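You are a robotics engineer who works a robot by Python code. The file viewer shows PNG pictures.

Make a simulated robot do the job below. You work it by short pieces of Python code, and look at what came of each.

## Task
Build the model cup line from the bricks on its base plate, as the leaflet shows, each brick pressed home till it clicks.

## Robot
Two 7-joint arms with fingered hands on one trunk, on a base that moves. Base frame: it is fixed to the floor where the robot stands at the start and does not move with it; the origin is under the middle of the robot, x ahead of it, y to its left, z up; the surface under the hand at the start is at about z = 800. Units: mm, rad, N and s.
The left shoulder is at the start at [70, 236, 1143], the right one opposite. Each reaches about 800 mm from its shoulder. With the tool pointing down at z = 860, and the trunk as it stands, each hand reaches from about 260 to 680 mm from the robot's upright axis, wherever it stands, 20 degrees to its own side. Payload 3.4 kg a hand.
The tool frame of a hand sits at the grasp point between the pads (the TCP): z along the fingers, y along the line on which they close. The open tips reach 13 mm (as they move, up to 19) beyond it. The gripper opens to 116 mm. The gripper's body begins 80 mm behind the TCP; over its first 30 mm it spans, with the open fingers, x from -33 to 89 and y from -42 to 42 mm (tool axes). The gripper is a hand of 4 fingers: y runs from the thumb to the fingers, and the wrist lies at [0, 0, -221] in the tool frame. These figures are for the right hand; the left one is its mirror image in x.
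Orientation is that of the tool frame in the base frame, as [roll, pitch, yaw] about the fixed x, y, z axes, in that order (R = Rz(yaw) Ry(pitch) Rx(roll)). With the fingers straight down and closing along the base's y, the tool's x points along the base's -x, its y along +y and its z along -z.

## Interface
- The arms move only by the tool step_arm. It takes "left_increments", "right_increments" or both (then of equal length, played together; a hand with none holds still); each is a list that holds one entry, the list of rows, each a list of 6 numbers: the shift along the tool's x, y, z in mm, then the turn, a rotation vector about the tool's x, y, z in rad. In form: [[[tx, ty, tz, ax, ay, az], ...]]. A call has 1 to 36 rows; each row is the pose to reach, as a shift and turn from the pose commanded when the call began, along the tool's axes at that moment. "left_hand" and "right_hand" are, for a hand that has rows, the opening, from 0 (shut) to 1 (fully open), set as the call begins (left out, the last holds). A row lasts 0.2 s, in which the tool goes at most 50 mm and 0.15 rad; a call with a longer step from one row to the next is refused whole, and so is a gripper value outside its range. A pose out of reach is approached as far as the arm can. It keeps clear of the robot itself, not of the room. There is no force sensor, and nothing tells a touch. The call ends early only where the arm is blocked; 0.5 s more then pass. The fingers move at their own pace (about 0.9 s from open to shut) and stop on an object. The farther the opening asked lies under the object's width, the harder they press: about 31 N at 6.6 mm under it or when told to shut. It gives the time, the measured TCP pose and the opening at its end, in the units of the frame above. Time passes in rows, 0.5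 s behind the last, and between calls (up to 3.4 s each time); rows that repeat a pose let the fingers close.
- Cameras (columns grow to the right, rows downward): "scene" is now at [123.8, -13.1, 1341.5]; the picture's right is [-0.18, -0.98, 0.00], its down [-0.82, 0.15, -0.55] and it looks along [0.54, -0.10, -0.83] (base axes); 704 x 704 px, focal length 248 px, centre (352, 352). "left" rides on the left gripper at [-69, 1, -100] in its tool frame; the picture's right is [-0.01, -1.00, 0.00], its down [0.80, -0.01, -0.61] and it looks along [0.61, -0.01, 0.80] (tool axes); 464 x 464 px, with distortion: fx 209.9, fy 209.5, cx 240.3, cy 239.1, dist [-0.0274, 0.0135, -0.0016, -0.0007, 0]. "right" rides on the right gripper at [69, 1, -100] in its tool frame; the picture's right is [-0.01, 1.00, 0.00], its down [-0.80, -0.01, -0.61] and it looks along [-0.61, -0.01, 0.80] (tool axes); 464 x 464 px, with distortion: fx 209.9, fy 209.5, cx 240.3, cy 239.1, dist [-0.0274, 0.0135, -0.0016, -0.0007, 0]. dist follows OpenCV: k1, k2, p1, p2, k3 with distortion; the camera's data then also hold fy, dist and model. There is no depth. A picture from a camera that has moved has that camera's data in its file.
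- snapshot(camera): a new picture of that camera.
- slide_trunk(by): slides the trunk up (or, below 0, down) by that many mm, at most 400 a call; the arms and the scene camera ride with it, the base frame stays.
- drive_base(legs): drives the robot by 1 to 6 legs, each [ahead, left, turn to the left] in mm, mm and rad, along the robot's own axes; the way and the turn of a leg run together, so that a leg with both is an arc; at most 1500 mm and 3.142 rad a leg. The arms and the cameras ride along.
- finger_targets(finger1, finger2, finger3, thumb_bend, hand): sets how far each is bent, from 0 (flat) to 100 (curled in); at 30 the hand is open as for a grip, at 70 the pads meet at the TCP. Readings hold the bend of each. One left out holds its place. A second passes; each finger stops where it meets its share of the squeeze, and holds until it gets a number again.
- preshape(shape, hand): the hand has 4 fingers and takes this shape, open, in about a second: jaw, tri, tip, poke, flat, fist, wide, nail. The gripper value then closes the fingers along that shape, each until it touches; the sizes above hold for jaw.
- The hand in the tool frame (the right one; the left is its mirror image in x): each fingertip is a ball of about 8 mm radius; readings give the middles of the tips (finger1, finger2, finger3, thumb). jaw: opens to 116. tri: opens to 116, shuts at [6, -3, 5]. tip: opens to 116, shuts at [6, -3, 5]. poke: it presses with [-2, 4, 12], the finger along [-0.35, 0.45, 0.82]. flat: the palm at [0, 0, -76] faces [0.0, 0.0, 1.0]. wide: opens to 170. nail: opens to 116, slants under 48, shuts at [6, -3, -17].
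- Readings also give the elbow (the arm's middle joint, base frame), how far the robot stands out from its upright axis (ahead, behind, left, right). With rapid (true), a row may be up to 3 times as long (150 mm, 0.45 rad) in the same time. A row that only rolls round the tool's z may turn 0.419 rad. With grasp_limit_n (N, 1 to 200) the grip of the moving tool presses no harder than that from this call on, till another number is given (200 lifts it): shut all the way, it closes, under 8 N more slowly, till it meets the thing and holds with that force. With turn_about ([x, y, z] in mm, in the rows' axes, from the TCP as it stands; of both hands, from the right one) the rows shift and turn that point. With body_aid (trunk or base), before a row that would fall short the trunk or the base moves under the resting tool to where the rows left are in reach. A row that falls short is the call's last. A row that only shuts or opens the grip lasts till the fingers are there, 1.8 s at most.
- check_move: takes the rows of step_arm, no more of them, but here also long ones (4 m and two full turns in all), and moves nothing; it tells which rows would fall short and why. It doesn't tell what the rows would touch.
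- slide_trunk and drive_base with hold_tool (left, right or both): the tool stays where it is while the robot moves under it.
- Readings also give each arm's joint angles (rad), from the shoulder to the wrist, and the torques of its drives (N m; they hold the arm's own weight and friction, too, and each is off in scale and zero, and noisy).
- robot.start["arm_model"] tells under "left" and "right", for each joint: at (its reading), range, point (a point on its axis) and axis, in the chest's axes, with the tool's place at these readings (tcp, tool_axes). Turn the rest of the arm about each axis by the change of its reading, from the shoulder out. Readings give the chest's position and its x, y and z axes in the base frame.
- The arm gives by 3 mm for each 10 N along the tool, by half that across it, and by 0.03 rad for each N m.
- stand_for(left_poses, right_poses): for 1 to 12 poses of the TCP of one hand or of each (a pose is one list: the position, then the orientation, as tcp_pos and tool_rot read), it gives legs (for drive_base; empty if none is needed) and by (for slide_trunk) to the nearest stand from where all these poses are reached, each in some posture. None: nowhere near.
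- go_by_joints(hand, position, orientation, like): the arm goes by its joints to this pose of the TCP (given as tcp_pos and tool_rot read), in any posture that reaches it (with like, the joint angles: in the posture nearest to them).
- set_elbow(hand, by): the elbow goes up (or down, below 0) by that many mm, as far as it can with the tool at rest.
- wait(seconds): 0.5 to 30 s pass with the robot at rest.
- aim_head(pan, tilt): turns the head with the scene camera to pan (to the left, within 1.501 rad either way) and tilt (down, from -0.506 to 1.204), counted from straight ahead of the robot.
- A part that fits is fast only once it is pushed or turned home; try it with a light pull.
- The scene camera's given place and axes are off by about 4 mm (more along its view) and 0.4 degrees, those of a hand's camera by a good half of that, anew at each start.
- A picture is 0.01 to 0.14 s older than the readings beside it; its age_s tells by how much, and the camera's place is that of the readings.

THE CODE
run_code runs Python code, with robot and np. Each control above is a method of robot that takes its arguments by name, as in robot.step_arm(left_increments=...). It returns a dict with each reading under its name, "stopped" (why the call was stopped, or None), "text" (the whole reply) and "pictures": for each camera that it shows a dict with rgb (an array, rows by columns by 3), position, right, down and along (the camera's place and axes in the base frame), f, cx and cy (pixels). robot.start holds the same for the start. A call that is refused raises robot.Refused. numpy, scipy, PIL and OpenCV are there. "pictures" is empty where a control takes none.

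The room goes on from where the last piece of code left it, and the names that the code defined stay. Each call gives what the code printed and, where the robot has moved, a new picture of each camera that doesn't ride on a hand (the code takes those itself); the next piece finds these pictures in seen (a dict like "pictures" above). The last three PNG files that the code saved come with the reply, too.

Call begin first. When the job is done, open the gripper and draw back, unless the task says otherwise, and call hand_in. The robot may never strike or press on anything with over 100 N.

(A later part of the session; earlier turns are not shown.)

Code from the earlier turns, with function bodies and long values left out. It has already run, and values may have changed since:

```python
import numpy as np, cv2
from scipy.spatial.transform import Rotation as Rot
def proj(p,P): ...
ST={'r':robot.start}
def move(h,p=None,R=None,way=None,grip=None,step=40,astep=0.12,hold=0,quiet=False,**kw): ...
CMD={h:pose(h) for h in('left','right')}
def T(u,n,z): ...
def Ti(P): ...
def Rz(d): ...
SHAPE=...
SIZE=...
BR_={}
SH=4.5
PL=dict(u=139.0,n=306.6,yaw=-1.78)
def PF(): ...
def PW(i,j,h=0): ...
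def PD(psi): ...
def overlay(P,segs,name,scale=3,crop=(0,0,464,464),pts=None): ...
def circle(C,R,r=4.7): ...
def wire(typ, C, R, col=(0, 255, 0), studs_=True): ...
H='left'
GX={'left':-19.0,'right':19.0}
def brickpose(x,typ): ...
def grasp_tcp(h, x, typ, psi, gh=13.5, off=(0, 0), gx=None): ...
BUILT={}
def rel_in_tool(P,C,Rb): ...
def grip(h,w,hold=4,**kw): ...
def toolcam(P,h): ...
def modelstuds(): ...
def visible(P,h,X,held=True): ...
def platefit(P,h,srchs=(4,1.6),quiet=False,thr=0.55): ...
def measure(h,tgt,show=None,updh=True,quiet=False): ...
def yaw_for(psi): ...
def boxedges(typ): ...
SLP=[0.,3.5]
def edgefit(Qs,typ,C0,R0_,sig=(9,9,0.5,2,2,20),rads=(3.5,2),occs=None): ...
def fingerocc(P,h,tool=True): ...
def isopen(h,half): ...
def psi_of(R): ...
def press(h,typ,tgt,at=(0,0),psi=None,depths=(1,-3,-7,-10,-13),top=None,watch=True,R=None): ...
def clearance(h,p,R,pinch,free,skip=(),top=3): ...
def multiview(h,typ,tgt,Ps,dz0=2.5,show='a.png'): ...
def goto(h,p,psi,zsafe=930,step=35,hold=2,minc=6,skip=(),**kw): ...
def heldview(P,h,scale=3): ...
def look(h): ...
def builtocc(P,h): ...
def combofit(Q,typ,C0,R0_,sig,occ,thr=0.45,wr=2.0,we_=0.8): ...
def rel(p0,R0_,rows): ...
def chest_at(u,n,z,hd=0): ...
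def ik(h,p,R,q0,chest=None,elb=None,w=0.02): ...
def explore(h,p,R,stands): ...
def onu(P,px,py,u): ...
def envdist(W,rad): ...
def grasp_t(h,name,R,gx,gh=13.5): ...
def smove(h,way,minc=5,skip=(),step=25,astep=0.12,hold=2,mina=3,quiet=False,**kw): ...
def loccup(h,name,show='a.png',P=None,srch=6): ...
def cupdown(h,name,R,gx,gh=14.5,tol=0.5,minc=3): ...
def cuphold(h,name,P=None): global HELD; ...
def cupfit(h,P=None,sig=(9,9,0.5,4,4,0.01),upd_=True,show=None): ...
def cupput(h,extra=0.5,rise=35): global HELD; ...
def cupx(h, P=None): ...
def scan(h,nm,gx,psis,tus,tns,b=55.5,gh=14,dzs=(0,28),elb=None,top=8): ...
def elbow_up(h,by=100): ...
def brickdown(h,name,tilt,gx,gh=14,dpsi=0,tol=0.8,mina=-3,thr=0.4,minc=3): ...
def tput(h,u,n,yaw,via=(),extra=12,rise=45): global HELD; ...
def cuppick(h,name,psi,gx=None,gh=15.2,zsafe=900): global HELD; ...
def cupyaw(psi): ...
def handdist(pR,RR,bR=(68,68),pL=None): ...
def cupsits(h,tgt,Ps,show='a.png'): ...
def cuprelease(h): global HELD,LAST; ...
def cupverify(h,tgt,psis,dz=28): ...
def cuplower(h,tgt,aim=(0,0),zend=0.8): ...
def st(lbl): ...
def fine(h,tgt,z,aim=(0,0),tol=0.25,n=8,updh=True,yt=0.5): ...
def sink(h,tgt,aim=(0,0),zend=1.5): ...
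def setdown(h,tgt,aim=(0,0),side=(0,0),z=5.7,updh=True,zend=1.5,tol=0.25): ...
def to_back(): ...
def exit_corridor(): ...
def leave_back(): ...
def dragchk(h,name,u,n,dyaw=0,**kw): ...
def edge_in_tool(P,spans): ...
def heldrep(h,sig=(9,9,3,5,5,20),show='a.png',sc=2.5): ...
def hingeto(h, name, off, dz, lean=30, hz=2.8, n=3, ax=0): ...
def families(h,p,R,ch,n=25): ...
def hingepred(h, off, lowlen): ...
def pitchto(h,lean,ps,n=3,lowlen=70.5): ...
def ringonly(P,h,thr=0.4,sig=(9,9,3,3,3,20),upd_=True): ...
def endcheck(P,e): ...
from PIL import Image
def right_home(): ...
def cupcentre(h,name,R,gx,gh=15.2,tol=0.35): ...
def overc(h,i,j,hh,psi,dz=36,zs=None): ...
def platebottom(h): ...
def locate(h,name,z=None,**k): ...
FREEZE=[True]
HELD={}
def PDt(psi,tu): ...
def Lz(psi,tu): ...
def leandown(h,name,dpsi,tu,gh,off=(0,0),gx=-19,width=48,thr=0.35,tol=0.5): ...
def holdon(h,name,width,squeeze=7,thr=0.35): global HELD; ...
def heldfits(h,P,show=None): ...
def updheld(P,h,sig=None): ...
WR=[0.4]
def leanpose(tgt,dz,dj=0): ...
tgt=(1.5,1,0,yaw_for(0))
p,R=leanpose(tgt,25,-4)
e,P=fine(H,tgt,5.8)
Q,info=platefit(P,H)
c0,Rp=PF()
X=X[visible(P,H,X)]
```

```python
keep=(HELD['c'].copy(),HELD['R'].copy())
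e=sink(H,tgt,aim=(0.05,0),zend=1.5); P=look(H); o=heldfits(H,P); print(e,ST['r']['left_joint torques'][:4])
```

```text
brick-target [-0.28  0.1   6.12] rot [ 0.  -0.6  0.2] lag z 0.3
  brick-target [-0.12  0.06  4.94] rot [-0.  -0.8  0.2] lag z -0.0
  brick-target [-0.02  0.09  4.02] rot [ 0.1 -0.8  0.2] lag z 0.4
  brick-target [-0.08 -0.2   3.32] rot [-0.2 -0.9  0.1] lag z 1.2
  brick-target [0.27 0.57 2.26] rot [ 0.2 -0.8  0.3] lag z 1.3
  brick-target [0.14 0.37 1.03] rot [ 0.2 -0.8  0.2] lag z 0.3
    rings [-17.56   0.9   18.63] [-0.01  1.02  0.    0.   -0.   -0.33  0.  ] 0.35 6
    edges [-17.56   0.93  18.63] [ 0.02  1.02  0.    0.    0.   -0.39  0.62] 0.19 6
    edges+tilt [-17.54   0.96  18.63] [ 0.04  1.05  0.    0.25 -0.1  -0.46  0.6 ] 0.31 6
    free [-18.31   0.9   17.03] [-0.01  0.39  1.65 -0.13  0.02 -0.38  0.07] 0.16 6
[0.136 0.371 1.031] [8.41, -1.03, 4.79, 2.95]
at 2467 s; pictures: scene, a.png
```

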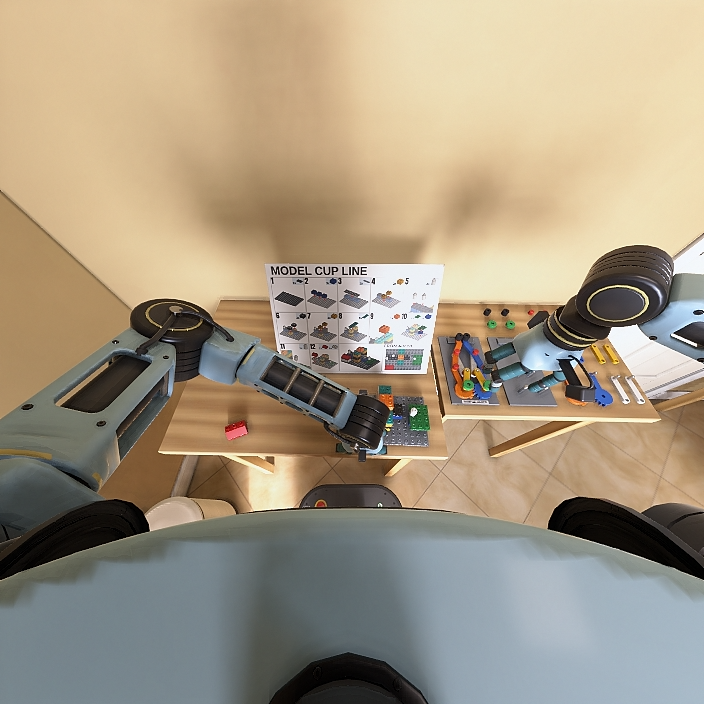

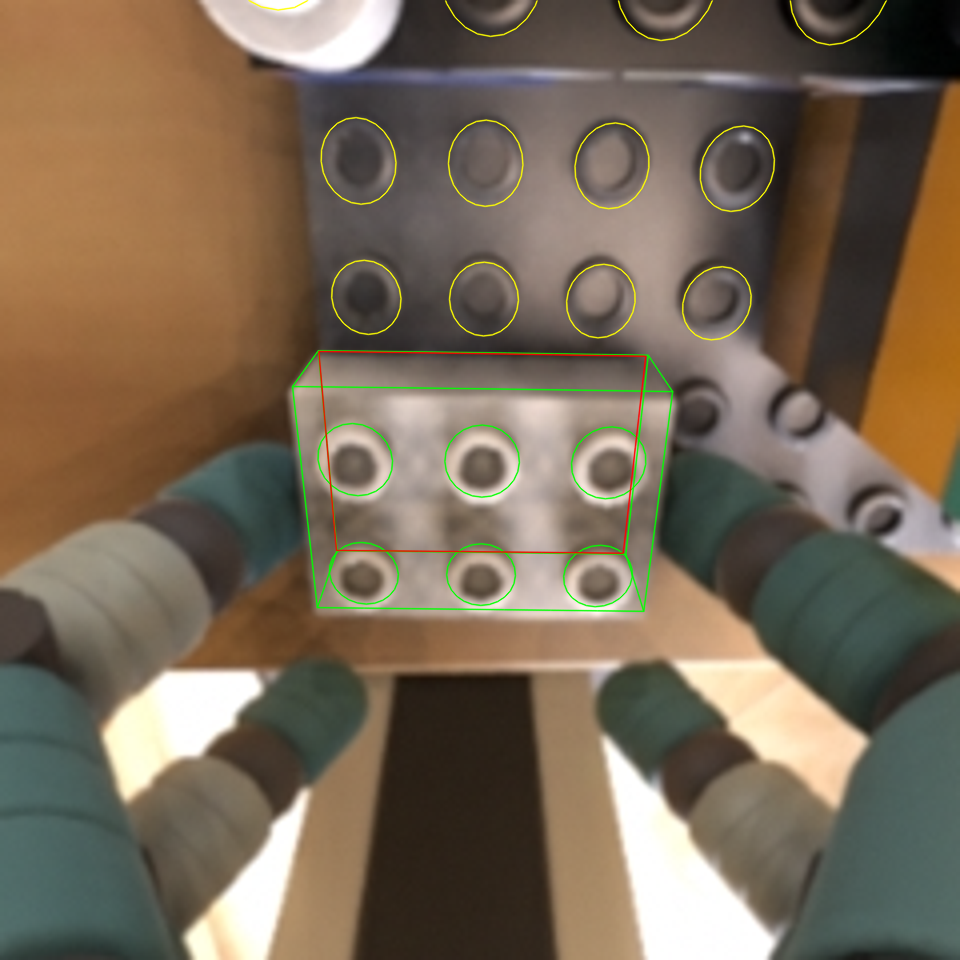

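```python
grip(H,58); assert isopen(H,24); LAST=HELD; HELD={}
move(H,CMD[H][0]+[0,0,8],step=4,quiet=True); move(H,CMD[H][0]+[0,0,28]+T(0,-3,0),step=8,hold=2,quiet=True); P1=look(H)
def viewat(h,i,j,hh,psi,dz=36,du=0,dn=0,via=True,minc=7):
    R=PD(psi); p=PW(i,j,hh+dz)+T(du,dn,0)-R@np.array([GX[h],0,0]); z=max(p[2],CMD[h][0][2],905)
    goto(h,p,psi+PL['yaw'],zsafe=z if via else 0,quiet=True,hold=3,minc=minc); return look(h)
grip(H,40,hold=1)
P2=viewat(H,1.5,1,19.2,90,du=-25); P3=viewat(H,1.5,1,19.2,135,du=-15,dn=-20); P4=viewat(H,1.5,1,19.2,170,dz=40,du=-28,dn=-15)
e,rv=multiview(H,'32',tgt,[P1,P2,P3,P4],2.8,'a.png')
```

```text
grip 58 -> 58.1 [[-18.5, 37.1, 3.9], [18.6, 36.5, 4.9], [18.7, -36.9, 5.2], [-18.7, -37.0, 4.1]] z 824.9
grip 40 -> 38.4 [[-19.3, 27.9, 4.4], [19.4, 26.7, 4.5], [19.1, -26.6, 5.2], [-17.8, -27.2, 5.4]] z 861.4
  path clearance (11.1, 'c1', array([ 42., 281., 863.]))
  path clearance (13.7, 'c1', array([ 47., 274., 863.]))
  path clearance (15.7, 'teal', array([ 24., 285., 867.]))
  views 4 edges [0.08 0.31 3.59] rot [ 0.5 -0.6 -0.1] rms 0.37 | rings [-0.03 -0.11  3.05] [3.1, 3.2, 3.1, 3.2, 2.9, 2.8]
at 2482 s; pictures: scene, a.png
```

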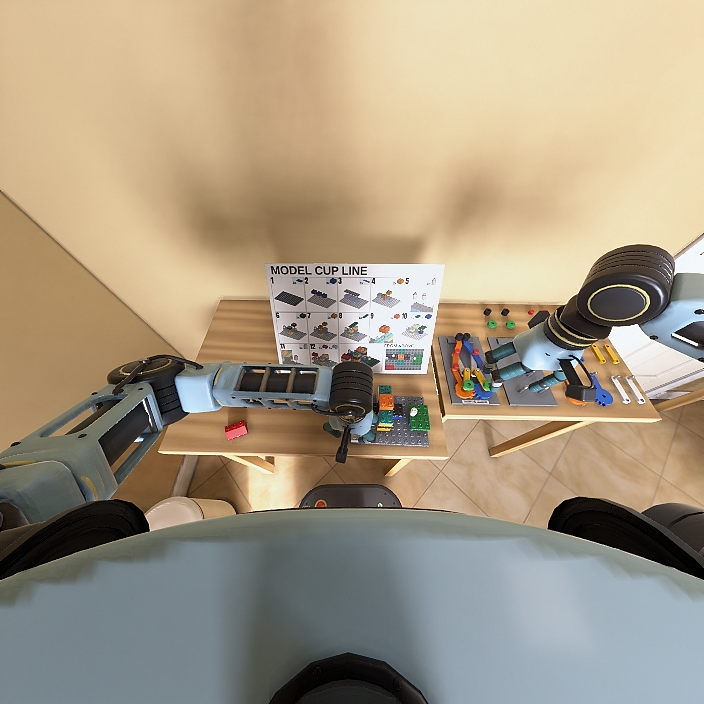

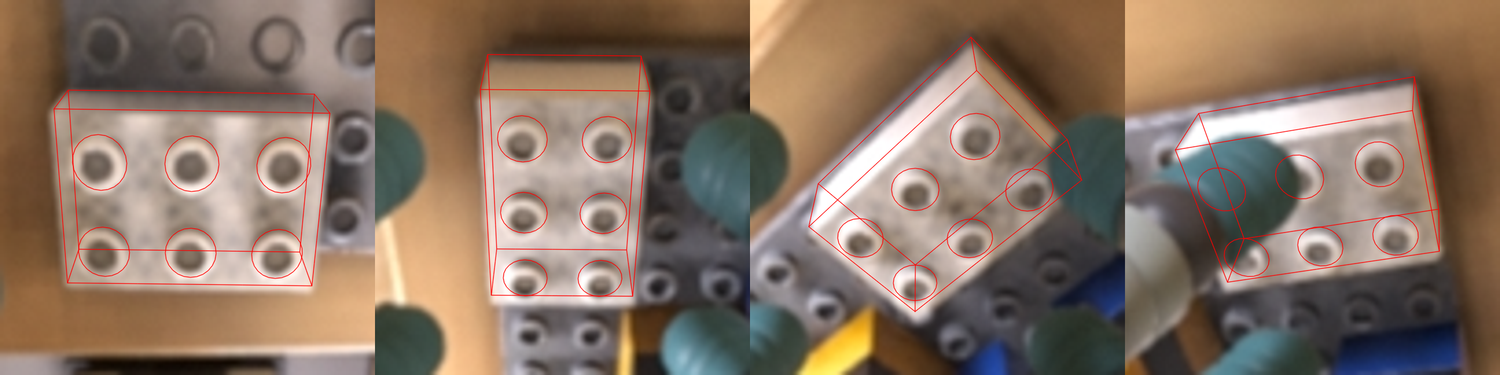

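```python
Rq=PDt(0,4); pq=PW(1.5,1,19.2+13)-Rq@np.array([-19,0,0.]); print(clearance(H,pq,Rq,70,70,('white',)))
goto(H,T(20,270,905),PL['yaw'],905,quiet=True,grip=1/116)
smove(H,[(pq+[0,0,40]+T(0,-5,0),Rq),(pq+[0,0,17],Rq)],step=10,skip=('white',))
press(H,'32',tgt,R=Rq,top=15.1,depths=(3,0,-3,-7,-10,-13,-16),watch=False); grip(H,40)
move(H,CMD[H][0]+[0,0,10]+T(0,-3,0),step=8,hold=2,quiet=True); P1=look(H)
P2=viewat(H,1.5,1,19.2,90,du=-25); P3=viewat(H,1.5,1,19.2,135,du=-15,dn=-20)
e,rv=multiview(H,'32',tgt,[P1,P2,P3],0.3,'a.png')
```

```text
[(6.8, 'teal'), (9.0, 'y3'), (15.1, 'k1')]
left at [ 45.8 263.4 854.6] hand path (11.9, 'teal') arm path (231.0, 'leaflet') arm now (230.1, 'leaflet') elbow [-237.  331. 1157.]
 press 3 z-z0 5.1 [8.2, -0.88, 3.78, 2.5] [ 0.7 -1.7]
 press 0 z-z0 2.9 [7.75, -0.84, 2.8, 1.5] [ 1.3 -1.9]
 press -3 z-z0 1.7 [7.07, 0.4, 1.65, 0.37] [-0.1 -1.7]
 press -7 z-z0 -0.3 [5.28, 1.16, -1.44, -0.04] [ 2.4 -1.8]
 press -10 z-z0 0.0 [3.26, 1.95, -3.21, -0.35] [ 2.6 -0.6]
 press -13 z-z0 -0.4 [1.67, 1.57, -4.8, -1.58] [ 2.8 -0.5]
 press -16 z-z0 -1.0 [-0.05, 2.05, -6.65, -1.45] [ 2.1 -0.7]
grip 40 -> 39.7 [[-18.2, 27.8, 5.4], [18.8, 27.2, 4.6], [19.2, -28.0, 3.5], [-17.1, -27.9, 5.0]] z 854.9
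  path clearance (11.1, 'c1', array([ 42., 281., 863.]))
  path clearance (13.7, 'c1', array([ 47., 274., 863.]))
  views 3 edges [-0.    0.1   0.32] rot [-0.3  0.2 -0. ] rms 0.3 | rings [0.07 0.04 0.02] [-0.0, 0.1, -0.1, 0.1, 0.1, -0.0]
at 2510 s; pictures: scene, a.png
```

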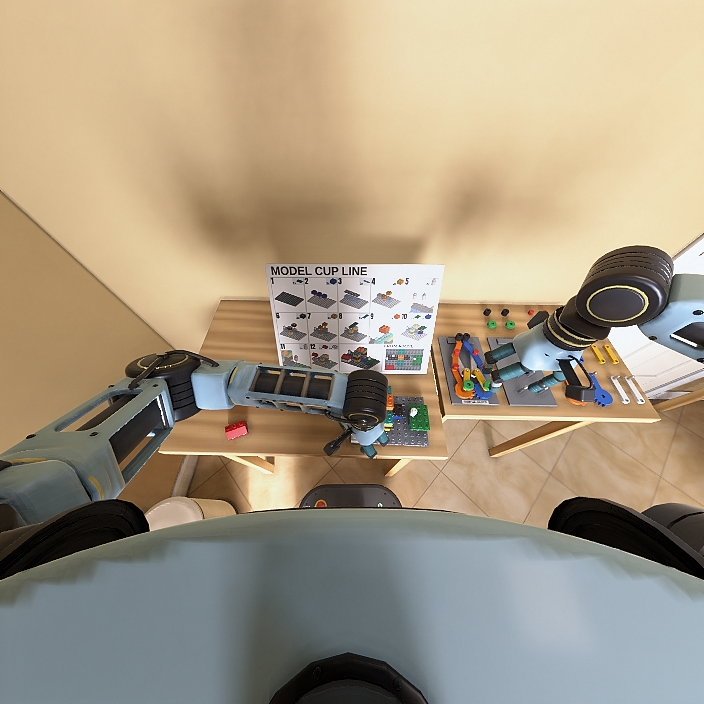

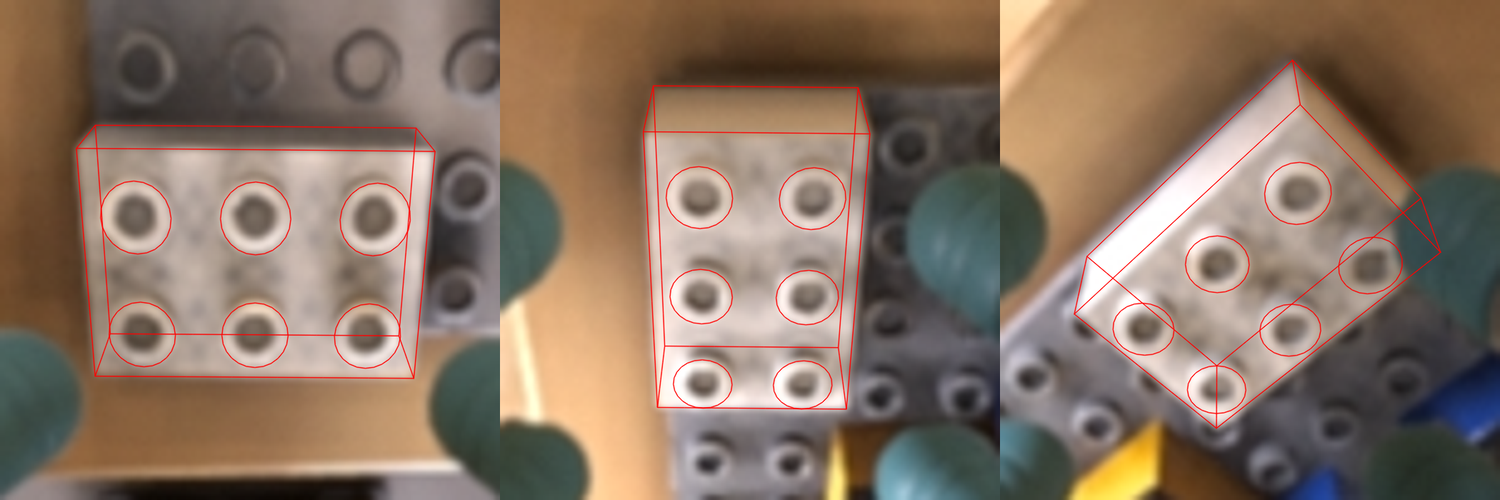

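```python
BUILT['white']=('32',1.5,1,0,0)
goto(H,T(-60,300,905),135,905,quiet=True,grip=62/116)
typ,x=BR_['red']; RV=[]; ims=[]
for ps_,dd in ((180,20),(90,20),(0,0)):
    p,R=grasp_tcp(H,BR_['red'][1],typ,ps_,13,(0,0),None); p=p+[0,0,35]-R@np.array([-dd,0,0])
    goto(H,p,ps_+x[3],880,quiet=True,hold=3); P=locate(H,'red',coarse_=True,thr=0.35); RV.append((P,BR_['red'][1].copy()))
    C,Rb=brickpose(BR_['red'][1],typ); uv=proj(P,C+[0,0,10])[0].astype(int); w=60; x0,y0=np.clip(uv-w,0,464-2*w)
    ims.append(overlay(P,wire(typ,C,Rb),None,4,(x0,y0,x0+2*w,y0+2*w)))
Image.fromarray(np.hstack(ims)).save('a.png')
```

```text
path clearance (10.4, 'c1', array([ 47., 274., 873.]))
red [-264.415  298.064  824.7     20.768] rings 3 rms 0.06
red [-264.525  297.62   824.7     20.747] rings 3 rms 0.04
red [-264.507  296.677  824.7     19.544] rings 3 rms 0.13
at 2522 s; pictures: scene, a.png
```

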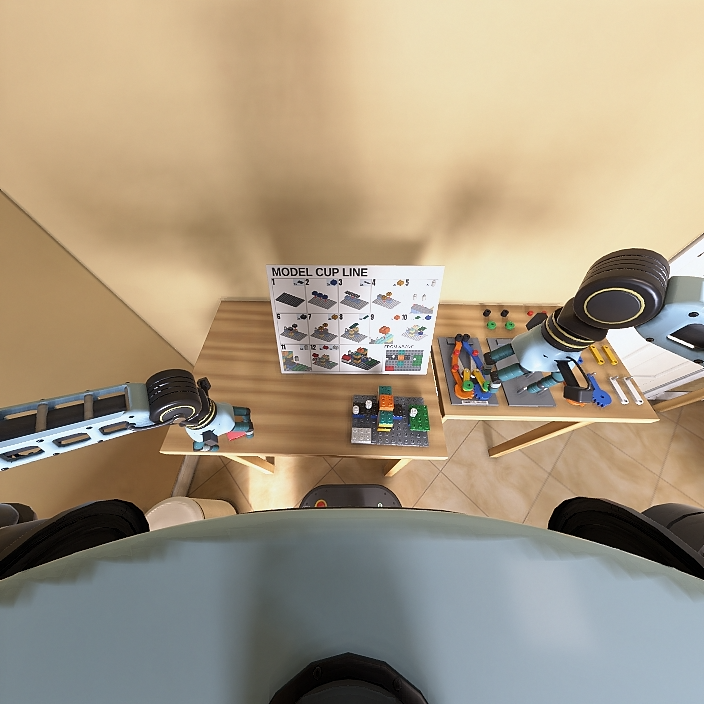

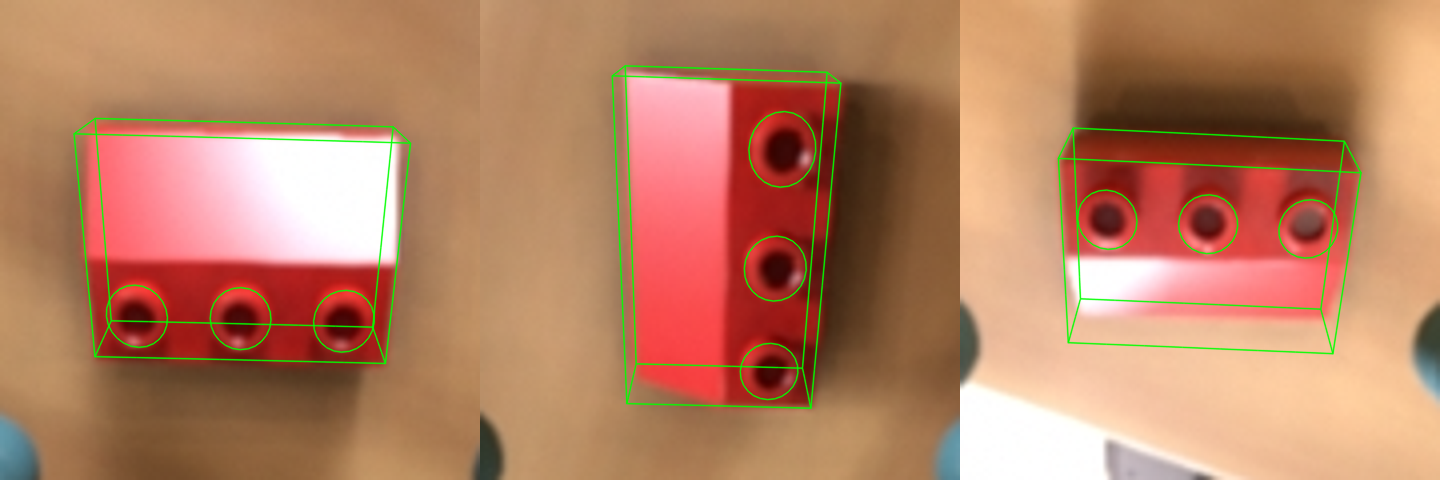

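```python
out=[]
for s0 in (-0.6,0,0.6):
    for s1 in (3.5,5,6.4,7.5,9):
        SLP[:]=[s0,s1]; r_=[]
        for P,x in RV:
            C,Rb=brickpose(x,'slope'); o=edgefit(P,'slope',C,Rb,(9,9,0.7,0.2,0.2,20),occs=[fingerocc(P,H,False)]); r_.append(o[3])
        out.append((round(float(np.mean(np.square(r_))**.5),3),s0,s1,np.round(r_,2)))
for o in sorted(out,key=lambda o:o[0])[:6]: print(o)
SLP[:]=sorted(out,key=lambda o:o[0])[0][1:3]
def wire2(typ,C,R,col=(0,255,0)):
    return [(np.linspace(C+R@e[0],C+R@e[1],8),col) for e in boxedges(typ)]+[(circle(C+R@(s+[0,0,SIZE[typ][2]+SH]),R),col) for s in SHAPE[typ]]
ims=[]
for P,x in RV:
    C,Rb=brickpose(x,'slope'); o=edgefit(P,'slope',C,Rb,(9,9,0.7,0.2,0.2,20),occs=[fingerocc(P,H,False)]); print(o[2].round(2),Ti(o[0]).round(2))
    uv=proj(P,C+[0,0,10])[0].astype(int); w=60; x0,y0=np.clip(uv-w,0,464-2*w)
    ims.append(overlay(P,wire2('slope',o[0],o[1]),None,4,(x0,y0,x0+2*w,y0+2*w)))
Image.fromarray(np.hstack(ims)).save('a.png')
```

```text
(0.346, 0.6, 6.4, array([0.26, 0.43, 0.33]))
(0.358, 0.6, 5, array([0.27, 0.44, 0.34]))
(0.38, 0.6, 3.5, array([0.3 , 0.46, 0.36]))
(0.381, 0.6, 7.5, array([0.3 , 0.44, 0.39]))
(0.402, 0, 7.5, array([0.42, 0.38, 0.4 ]))
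(0.406, 0, 6.4, array([0.42, 0.38, 0.42]))
[0.05 0.28 0.   0.02 0.   0.19] [-264.47  298.34  801.  ]
[ 0.92  0.47 -1.34  0.03 -0.04  0.19] [-263.83  298.38  799.66]
[ 0.29 -0.18 -0.13 -0.   -0.01  1.24] [-264.17  296.61  800.87]
at 2522 s; pictures: a.png
```

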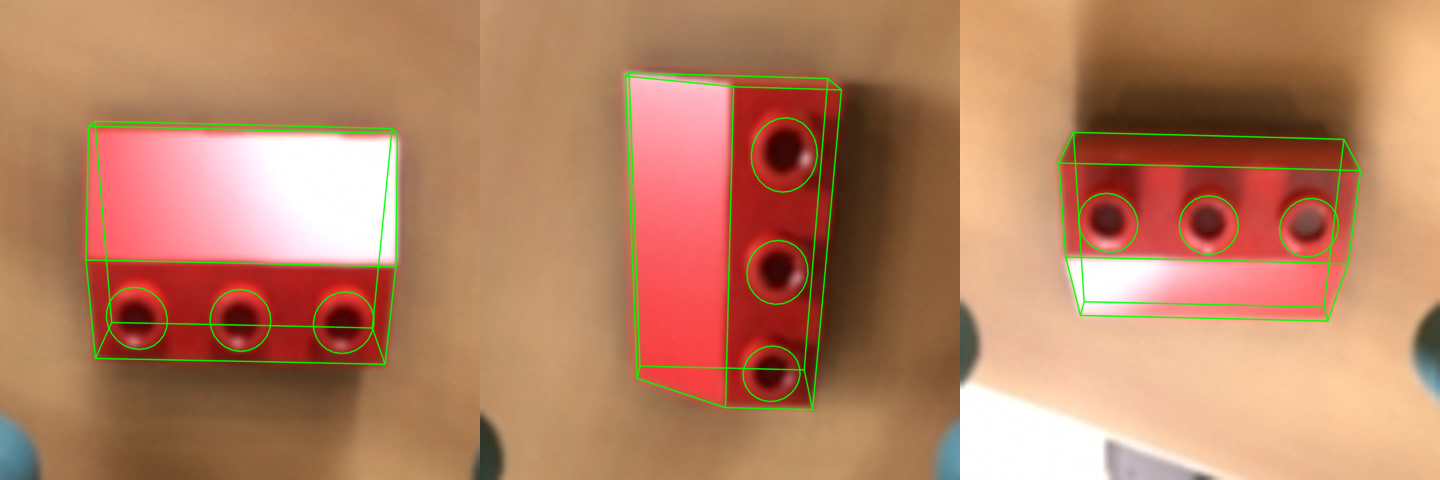

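```python
SLP[:]=[0.3,6.4]; _wire0=wire
def wire(typ,C,R,col=(0,255,0),*a,**k):
    return wire2(typ,C,R,col) if typ=='slope' else _wire0(typ,C,R,col,*a,**k)
P=leandown(H,'red',0,4,13,off=(0,2.3))
```

```text
[(149.5, 'leaflet'), (213.4, 'white'), (220.6, 'c1')]
left at [-260.   281.2  855.9] hand path (157.9, 'leaflet') arm path (272.5, 'leaflet') arm now (271.8, 'leaflet') elbow [-485.  113. 1211.]
red [-264.759  297.823  824.7     20.012] rings 3 rms 0.08
red [-265.059  297.853  824.7     20.448] rings 3 rms 0.14
  off [-0.39  0.4   2.27] 0.49
red [-265.236  296.761  824.7     20.625] rings 3 rms 0.17
  off [ 0.52 -0.61  2.61] 0.22
red [-265.947  298.262  824.7     20.496] rings 3 rms 0.07
  off [-0.43  0.49  0.17] -0.49
at 2528 s; pictures: scene, a.png
```

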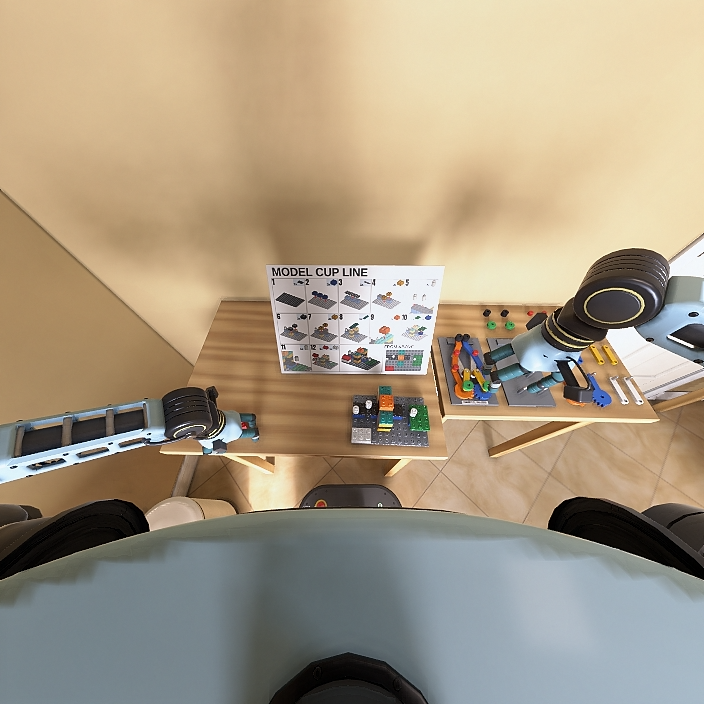

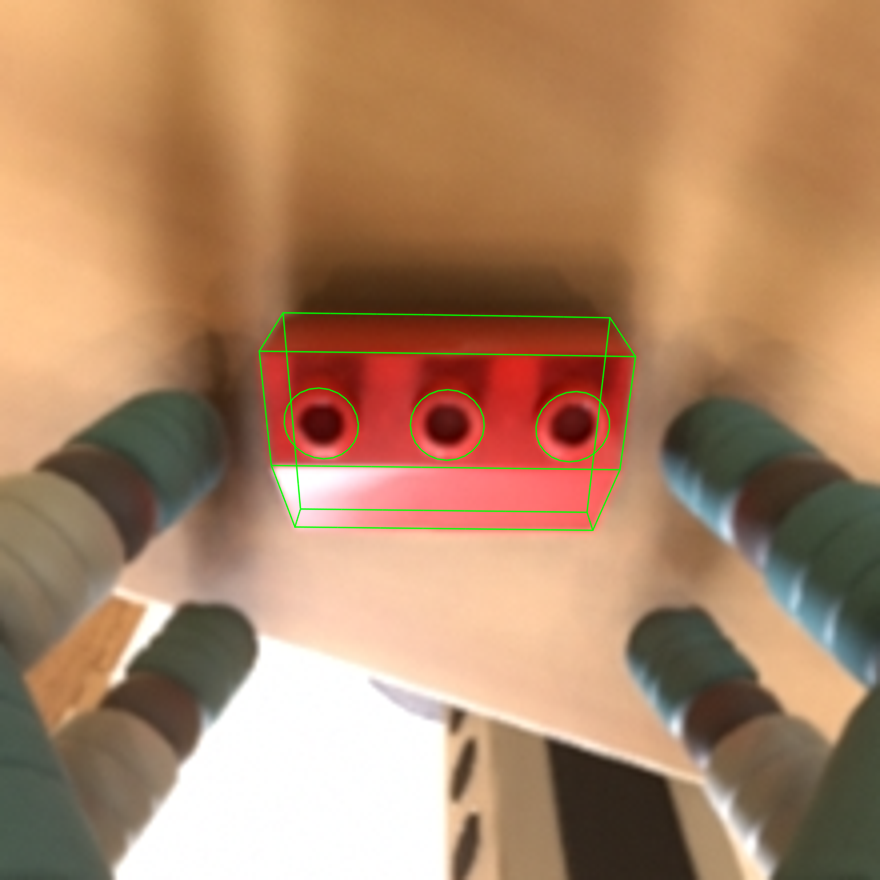

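```python
P=holdon(H,'red',48); o=heldfits(H,P)
move(H,CMD[H][0]+[0,0,6],step=3,quiet=True); move(H,CMD[H][0]+[0,0,34],step=12,hold=2,quiet=True)
P=look(H); o=heldfits(H,P); updheld(P,H); Image.fromarray(heldview(P,H,5)).save('b.png')
```

```text
grip 50 -> 50.1 [[-19.2, 32.7, 4.5], [17.9, 32.8, 3.8], [19.5, -33.3, 3.5], [-17.9, -33.5, 5.0]] z 817.8
grip 41 -> 40.4 [[-19.1, 30.5, 4.5], [19.0, 26.4, 4.2], [18.9, -26.1, 3.8], [-17.7, -30.1, 5.6]] z 818.1
red [-266.573  298.164  824.7     20.244] rings 3 rms 0.07
in hand (rings) [-16.26   1.16  18.26]
    rings [-16.24   1.13  18.26] [ 0.03 -0.02  0.    0.   -0.    0.11 -0.  ] 0.02 3
    edges [-15.93   1.14  18.24] [ 0.02 -0.33  0.   -0.   -0.    0.3  -0.11] 0.28 3
    edges+tilt [-15.81   1.07  18.23] [ 0.09 -0.45 -0.   -0.61 -0.35  0.33 -0.11] 0.27 3
    free [-15.79   1.1   18.25] [ 0.06 -0.47 -0.02 -0.84 -0.19  0.24 -0.12] 0.26 3
    rings [-16.24   1.62  18.25] [-0.46 -0.02 -0.   -0.   -0.   -0.19  0.  ] 0.01 3
    edges [-15.85   1.31  18.23] [-0.15 -0.41  0.   -0.01 -0.    0.21  0.1 ] 0.29 3
    edges+tilt [-15.75   1.2   18.22] [-0.04 -0.51  0.   -0.92 -0.73  0.41  0.06] 0.27 3
    free [-15.74   1.18  18.22] [-0.02 -0.52  0.01 -1.05 -0.86  0.42  0.05] 0.27 3
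  held [-15.76   1.27  18.22] x [-0.1 -0.5  0.  -0.8 -0.3  0.3  0.1] rms 0.27 3
at 2534 s; pictures: scene, b.png
```

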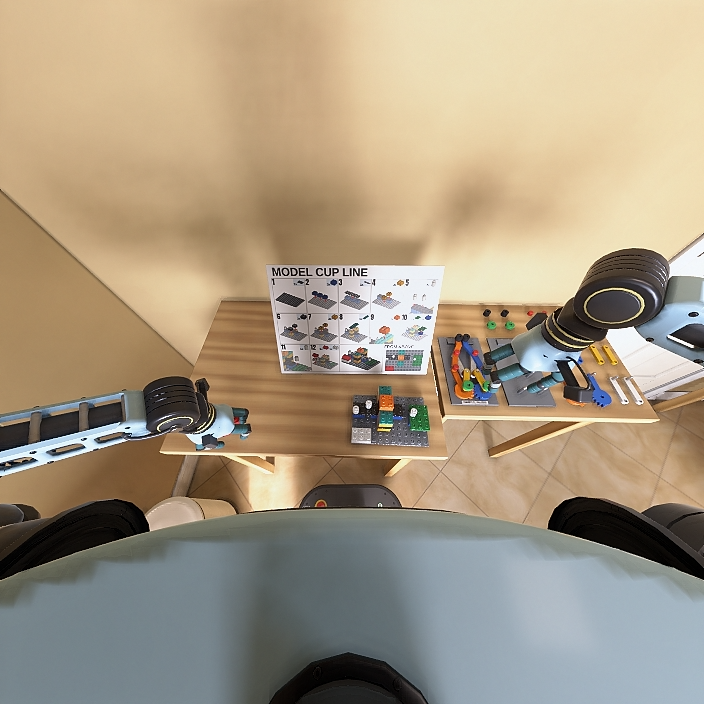

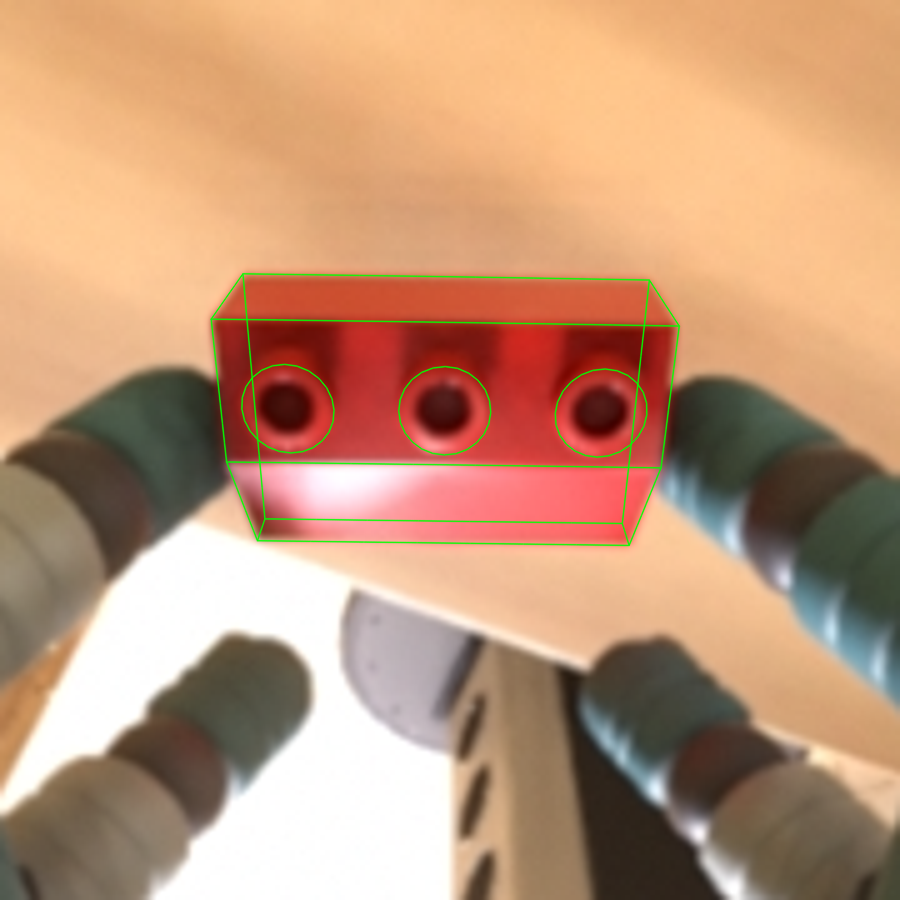

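```python
tgt=(1.5,1,19.2,yaw_for(0)); p,R=leanpose(tgt,22,-4); print(tgt,psi_of(R),Ti(R[:,2]))
smove(H,[(T(-200,285,900),Lz(10,4)),(T(-60,280,915),R),(p+[0,0,45]+T(-15,-3,0),R),(p+[0,0,20],R),(p,R)],step=20,hold=3,skip=('red',))
e,rv,P=measure(H,tgt,'a.png'); o=heldfits(H,P)
```

```text
(1.5, 1, 19.2, 0) -2.6840808286625233 [ 0.009  0.069 -0.998]
left at [ 49.  260.2 865.4] hand path (9.6, 'teal') arm path (241.2, 'leaflet') arm now (239.3, 'leaflet') elbow [-258.  283. 1077.]
  held [-15.77   0.83  18.25] x [ 0.5 -0.2 -0.  -1.2  0.   0.3  0.1] rms 0.27 3
  plate [123.  326.2 807. ] -3.09 studs 19 / 53 rms 0.22
  brick-target [ 0.54 -4.96 21.72] rot [-1.2 -0.1  0.5] lag z -0.3
    rings [-15.97   0.81  18.27] [ 0.02  0.2  -0.   -0.   -0.   -0.33  0.  ] 0.02 3
    edges [-15.76   0.83  18.25] [ 0.   -0.   -0.   -0.    0.    0.02  0.14] 0.27 3
    edges+tilt [-15.74   0.84  18.25] [-0.01 -0.03 -0.   -0.18  0.08  0.01  0.14] 0.27 3
    free [-15.68   0.86  18.35] [-0.03 -0.08 -0.11 -0.34  0.16 -0.08  0.15] 0.27 3
at 2539 s; pictures: scene, a.png
```

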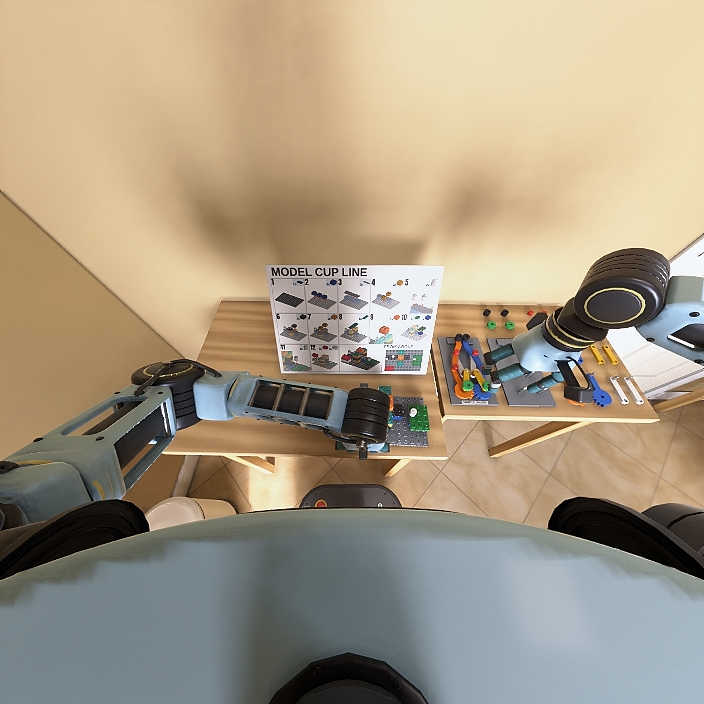

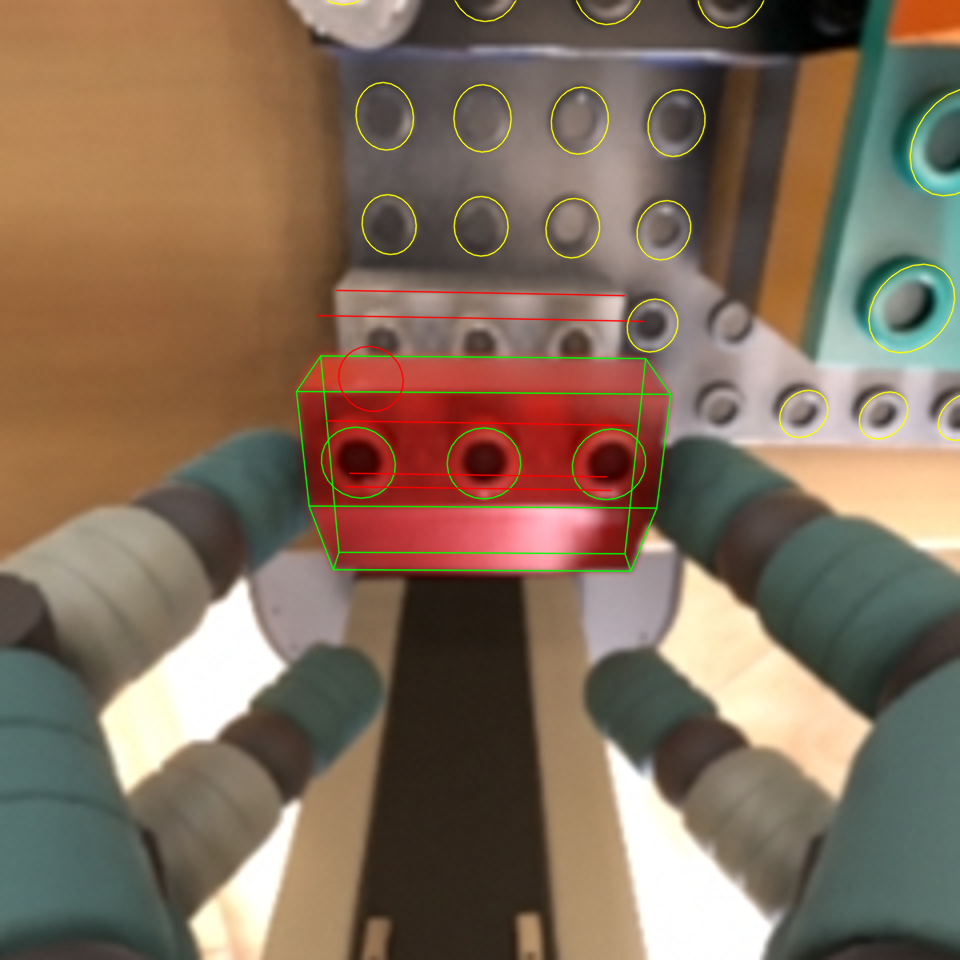

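```python
c0,Rp=PF()
move(H,CMD[H][0]-Rp@[e[0],e[1]+1.5,e[2]-11],Rz(-0.3)@CMD[H][1],step=5,hold=3,quiet=True)
e,P=fine(H,tgt,8,tol=0.4,n=4)
e,P=fine(H,tgt,5.8); o=heldfits(H,P)
e=sink(H,tgt,aim=(0,0),zend=1.5); P=look(H); o=heldfits(H,P); print(e,ST['r']['left_joint torques'][:4])
```

```text
held [-15.76   1.25  18.25] x [-0.4 -0.3 -0.  -1.2 -0.  -0.1  0.2] rms 0.52 3
  brick-target [-0.19 -1.08 10.85] rot [-1.3 -0.1 -0.1] lag z -0.7
  brick-target [ 0.25 -0.06  9.09] rot [-1.1  0.2 -0.2] lag z -0.4
  brick-target [ 0.18 -0.28  8.48] rot [-1.1  0.2 -0. ] lag z -0.2
  brick-target [ 0.16 -0.28  8.48] rot [-1.1  0.2 -0.1] lag z -0.2
  brick-target [-0.21  0.31  6.28] rot [-1.  -0.1 -0.2] lag z -0.1
  brick-target [-0.22  0.19  6.23] rot [-1.   0.  -0.3] lag z -0.2
    rings [-16.15   1.35  18.28] [-0.13  0.38  0.    0.   -0.   -0.27  0.  ] 0.04 3
    edges [-15.77   1.25  18.24] [-0.03 -0.01 -0.   -0.    0.    0.05  0.17] 0.33 3
    edges+tilt [-15.74   1.3   18.24] [-0.08 -0.04 -0.   -0.21  0.35 -0.03  0.16] 0.32 3
    free [-15.61   1.27  18.47] [-0.04 -0.14 -0.24 -0.52  0.04  0.05  0.2 ] 0.28 3
  brick-target [-0.22  0.18  6.24] rot [-1.   0.  -0.3] lag z -0.2
  brick-target [-0.33  0.09  4.74] rot [-1.   0.  -0.3] lag z 0.2
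  brick-target [-0.45 -0.07  4.41] rot [-1.   0.  -0.3] lag z 1.0
  brick-target [ 0.12 -0.16  3.04] rot [-1.  -0.  -0.3] lag z -0.2
  brick-target [ 0.02 -0.36  2.35] rot [-1.1  0.  -0.3] lag z 0.2
  brick-target [-0.06  0.27  1.44] rot [-0.9 -0.  -0.3] lag z 0.3
    rings [-15.04   1.31  18.18] [-0.08 -0.74  0.    0.   -0.    0.34  0.  ] 0.1 3
    edges [-15.22   1.36  18.2 ] [-0.14 -0.55 -0.    0.01  0.    0.91  0.63] 0.35 3
    edges+tilt [-15.38   1.43  18.21] [-0.2  -0.39 -0.    0.98  0.56  0.32  0.76] 0.33 3
    free [-15.29   1.42  17.58] [-0.2  -0.54  0.62  0.07  0.3   0.4   0.2 ] 0.18 3
[-0.055  0.27   1.437] [8.33, -1.46, 4.75, 4.17]
at 2549 s; pictures: scene, a.png
```

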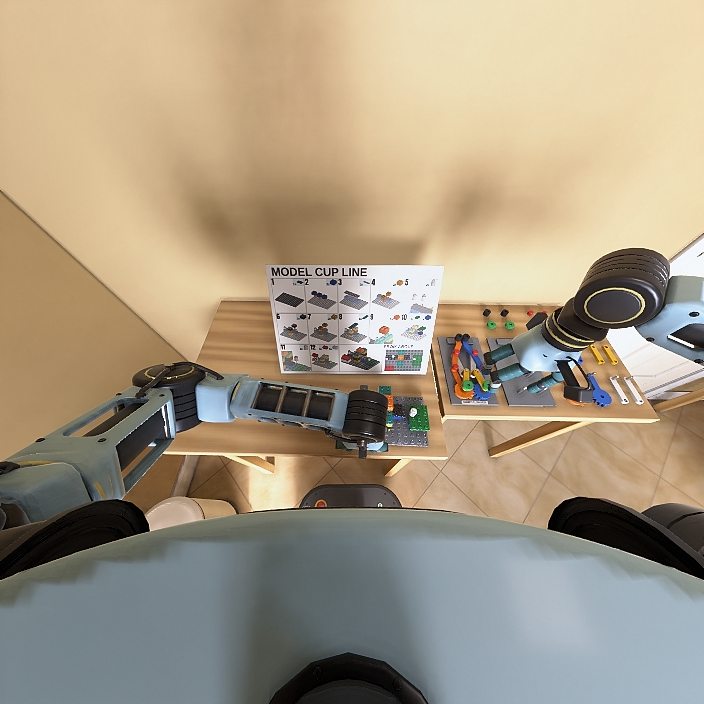

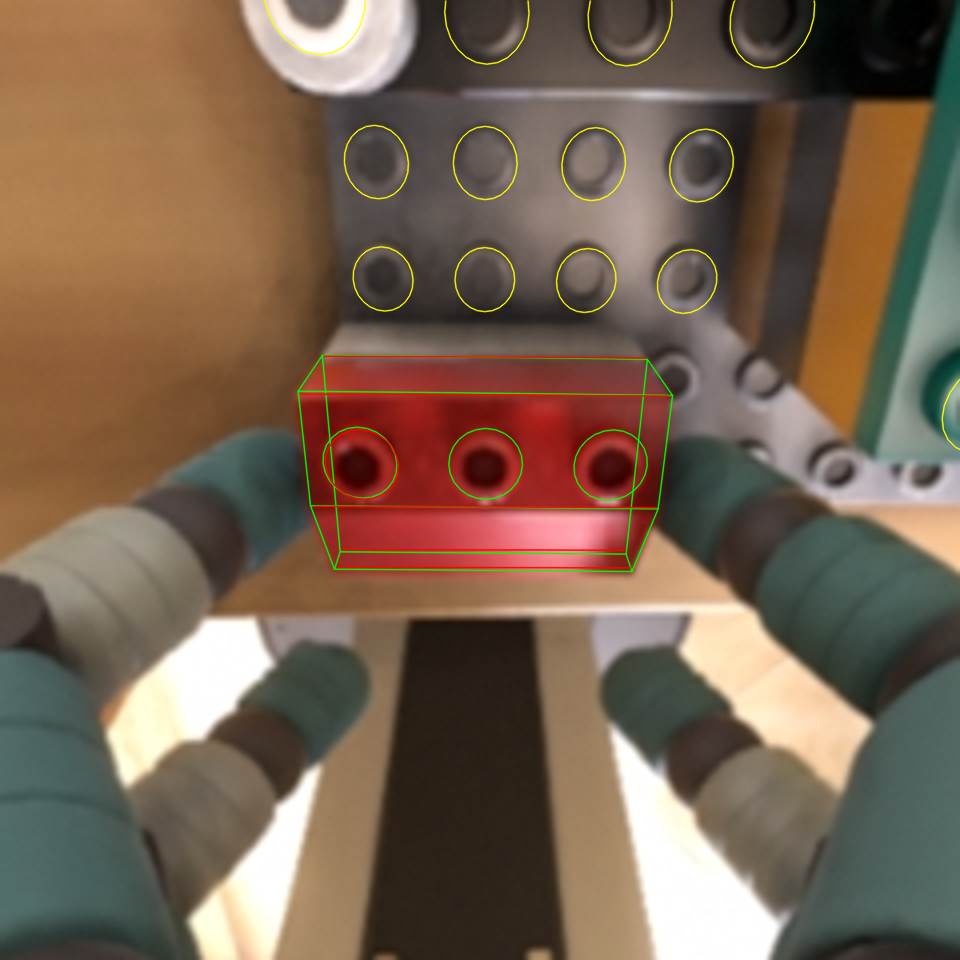

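```python
grip(H,58); assert isopen(H,24); LAST=HELD; HELD={}
move(H,CMD[H][0]+[0,0,8],step=4,quiet=True); move(H,CMD[H][0]+[0,0,28]+T(0,-3,0),step=8,hold=2,quiet=True); P1=look(H)
grip(H,44,hold=1)
P2=viewat(H,1.5,1,38.4,90,du=-20); P3=viewat(H,1.5,1,38.4,135,du=-10,dn=-10)
e,rv=multiview(H,'slope',tgt,[P1,P2,P3],2.8,'a.png')
```

```text
grip 58 -> 58.5 [[-19.0, 36.4, 4.9], [19.6, 36.8, 4.9], [19.1, -36.1, 4.2], [-17.9, -37.2, 5.0]] z 845.1
grip 44 -> 43.1 [[-19.2, 29.3, 4.8], [18.6, 29.1, 4.7], [18.8, -29.3, 3.3], [-17.9, -30.5, 4.8]] z 879.7
  path clearance (12.6, 'teal', array([ 48., 262., 889.]))
  path clearance (12.9, 'teal', array([ 51., 285., 882.]))
  views 3 edges [-0.34  0.29  3.52] rot [-0.2  0.8  0.4] rms 0.5 | rings [0.01 0.33 3.4 ] [3.4, 3.5, 3.3]
at 2560 s; pictures: scene, a.png
```

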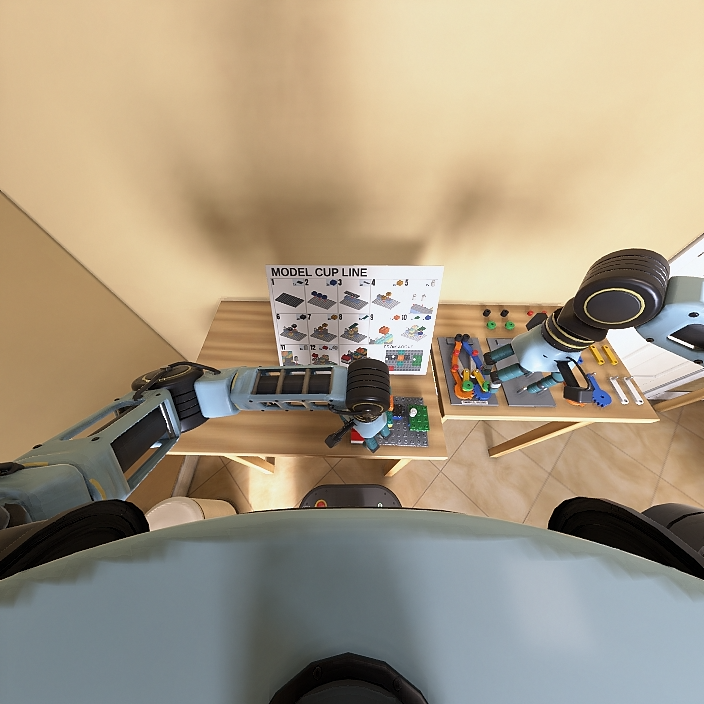

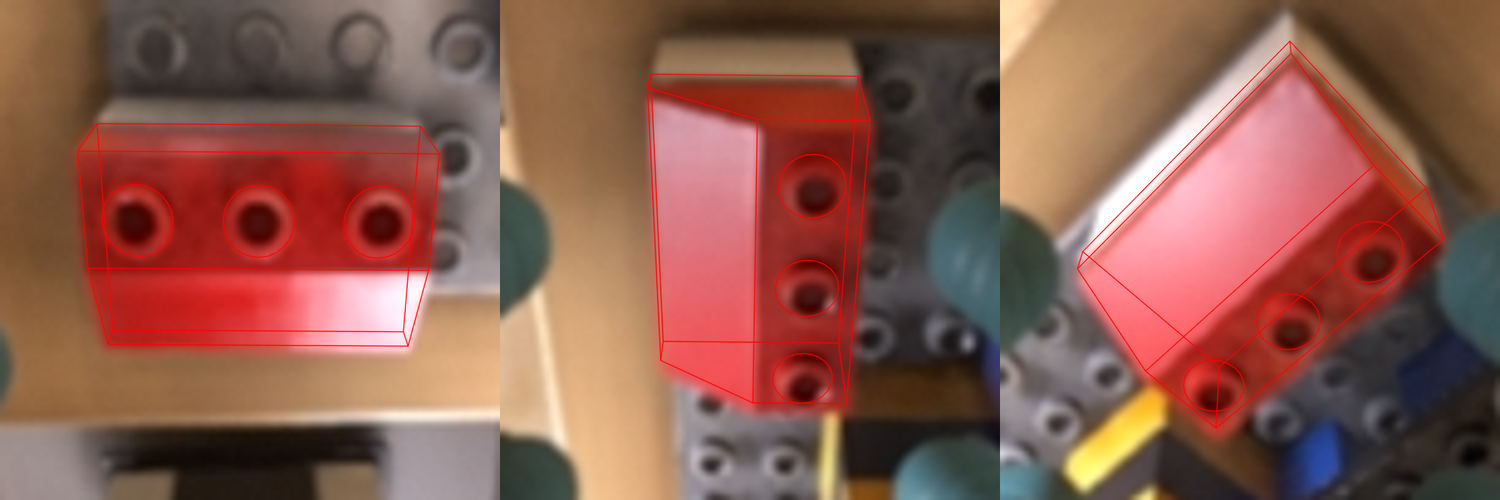

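```python
Rq=PDt(0,4); pq=PW(1.5,1.2,38.4+14.7)-Rq@np.array([-19,0,0.]); print(clearance(H,pq,Rq,70,70,('white','red')))
goto(H,T(20,272,915),PL['yaw'],915,quiet=True,grip=1/116)
smove(H,[(pq+[0,0,36]+T(0,-3,0),Rq),(pq+[0,0,17],Rq)],step=10,skip=('white','red'))
press(H,'slope',tgt,at=(0,0.25),R=Rq,top=17.1,depths=(3,0,-3,-7,-10,-13,-16),watch=False); grip(H,44)
move(H,CMD[H][0]+[0,0,10]+T(0,-4,0),step=8,hold=2,quiet=True); P1=look(H)
P2=viewat(H,1.5,1,38.4,90,du=-20); P3=viewat(H,1.5,1,38.4,135,du=-10,dn=-10)
e,rv=multiview(H,'slope',tgt,[P1,P2,P3],0.3,'a.png')
```

```text
[(10.9, 'teal'), (13.7, 'y3'), (23.4, 'k1')]
  path clearance (13.2, 'teal', array([ 51., 285., 893.]))
left at [ 46.3 267.9 876.9] hand path (18.9, 'teal') arm path (232.9, 'leaflet') arm now (233.0, 'leaflet') elbow [-249.  323. 1150.]
 press 3 z-z0 2.6 [8.88, -2.08, 5.72, 3.21] [ 1.1 -0.6]
 press 0 z-z0 2.5 [7.76, -1.68, 3.54, 3.0] [0.1 1.4]
 press -3 z-z0 -1.3 [7.96, -1.31, 4.02, 2.47] [2.3 0.2]
 press -7 z-z0 -2.9 [5.97, -0.99, 2.57, 1.64] [0.  1.2]
 press -10 z-z0 -3.4 [6.49, 0.45, 1.78, 0.64] [ 1.2 -1.6]
 press -13 z-z0 -3.9 [5.6, 0.36, 0.59, -1.29] [ 1.4 -0.8]
 press -16 z-z0 -4.3 [3.73, 1.1, -2.02, -1.71] [ 1.3 -0.8]
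grip 44 -> 44.6 [[-19.1, 30.2, 4.7], [17.9, 29.9, 4.6], [19.1, -29.6, 3.8], [-18.7, -29.8, 3.5]] z 876.0
  path clearance (14.0, 'teal', array([ 46., 281., 882.]))
  path clearance (12.9, 'teal', array([ 51., 285., 882.]))
  views 3 edges [-0.1   0.4   0.01] rot [0.6 0.4 0.1] rms 0.4 | rings [-0.06  0.24 -0.06] [-0.1, 0.1, -0.1]
at 2586 s; pictures: scene, a.png
```

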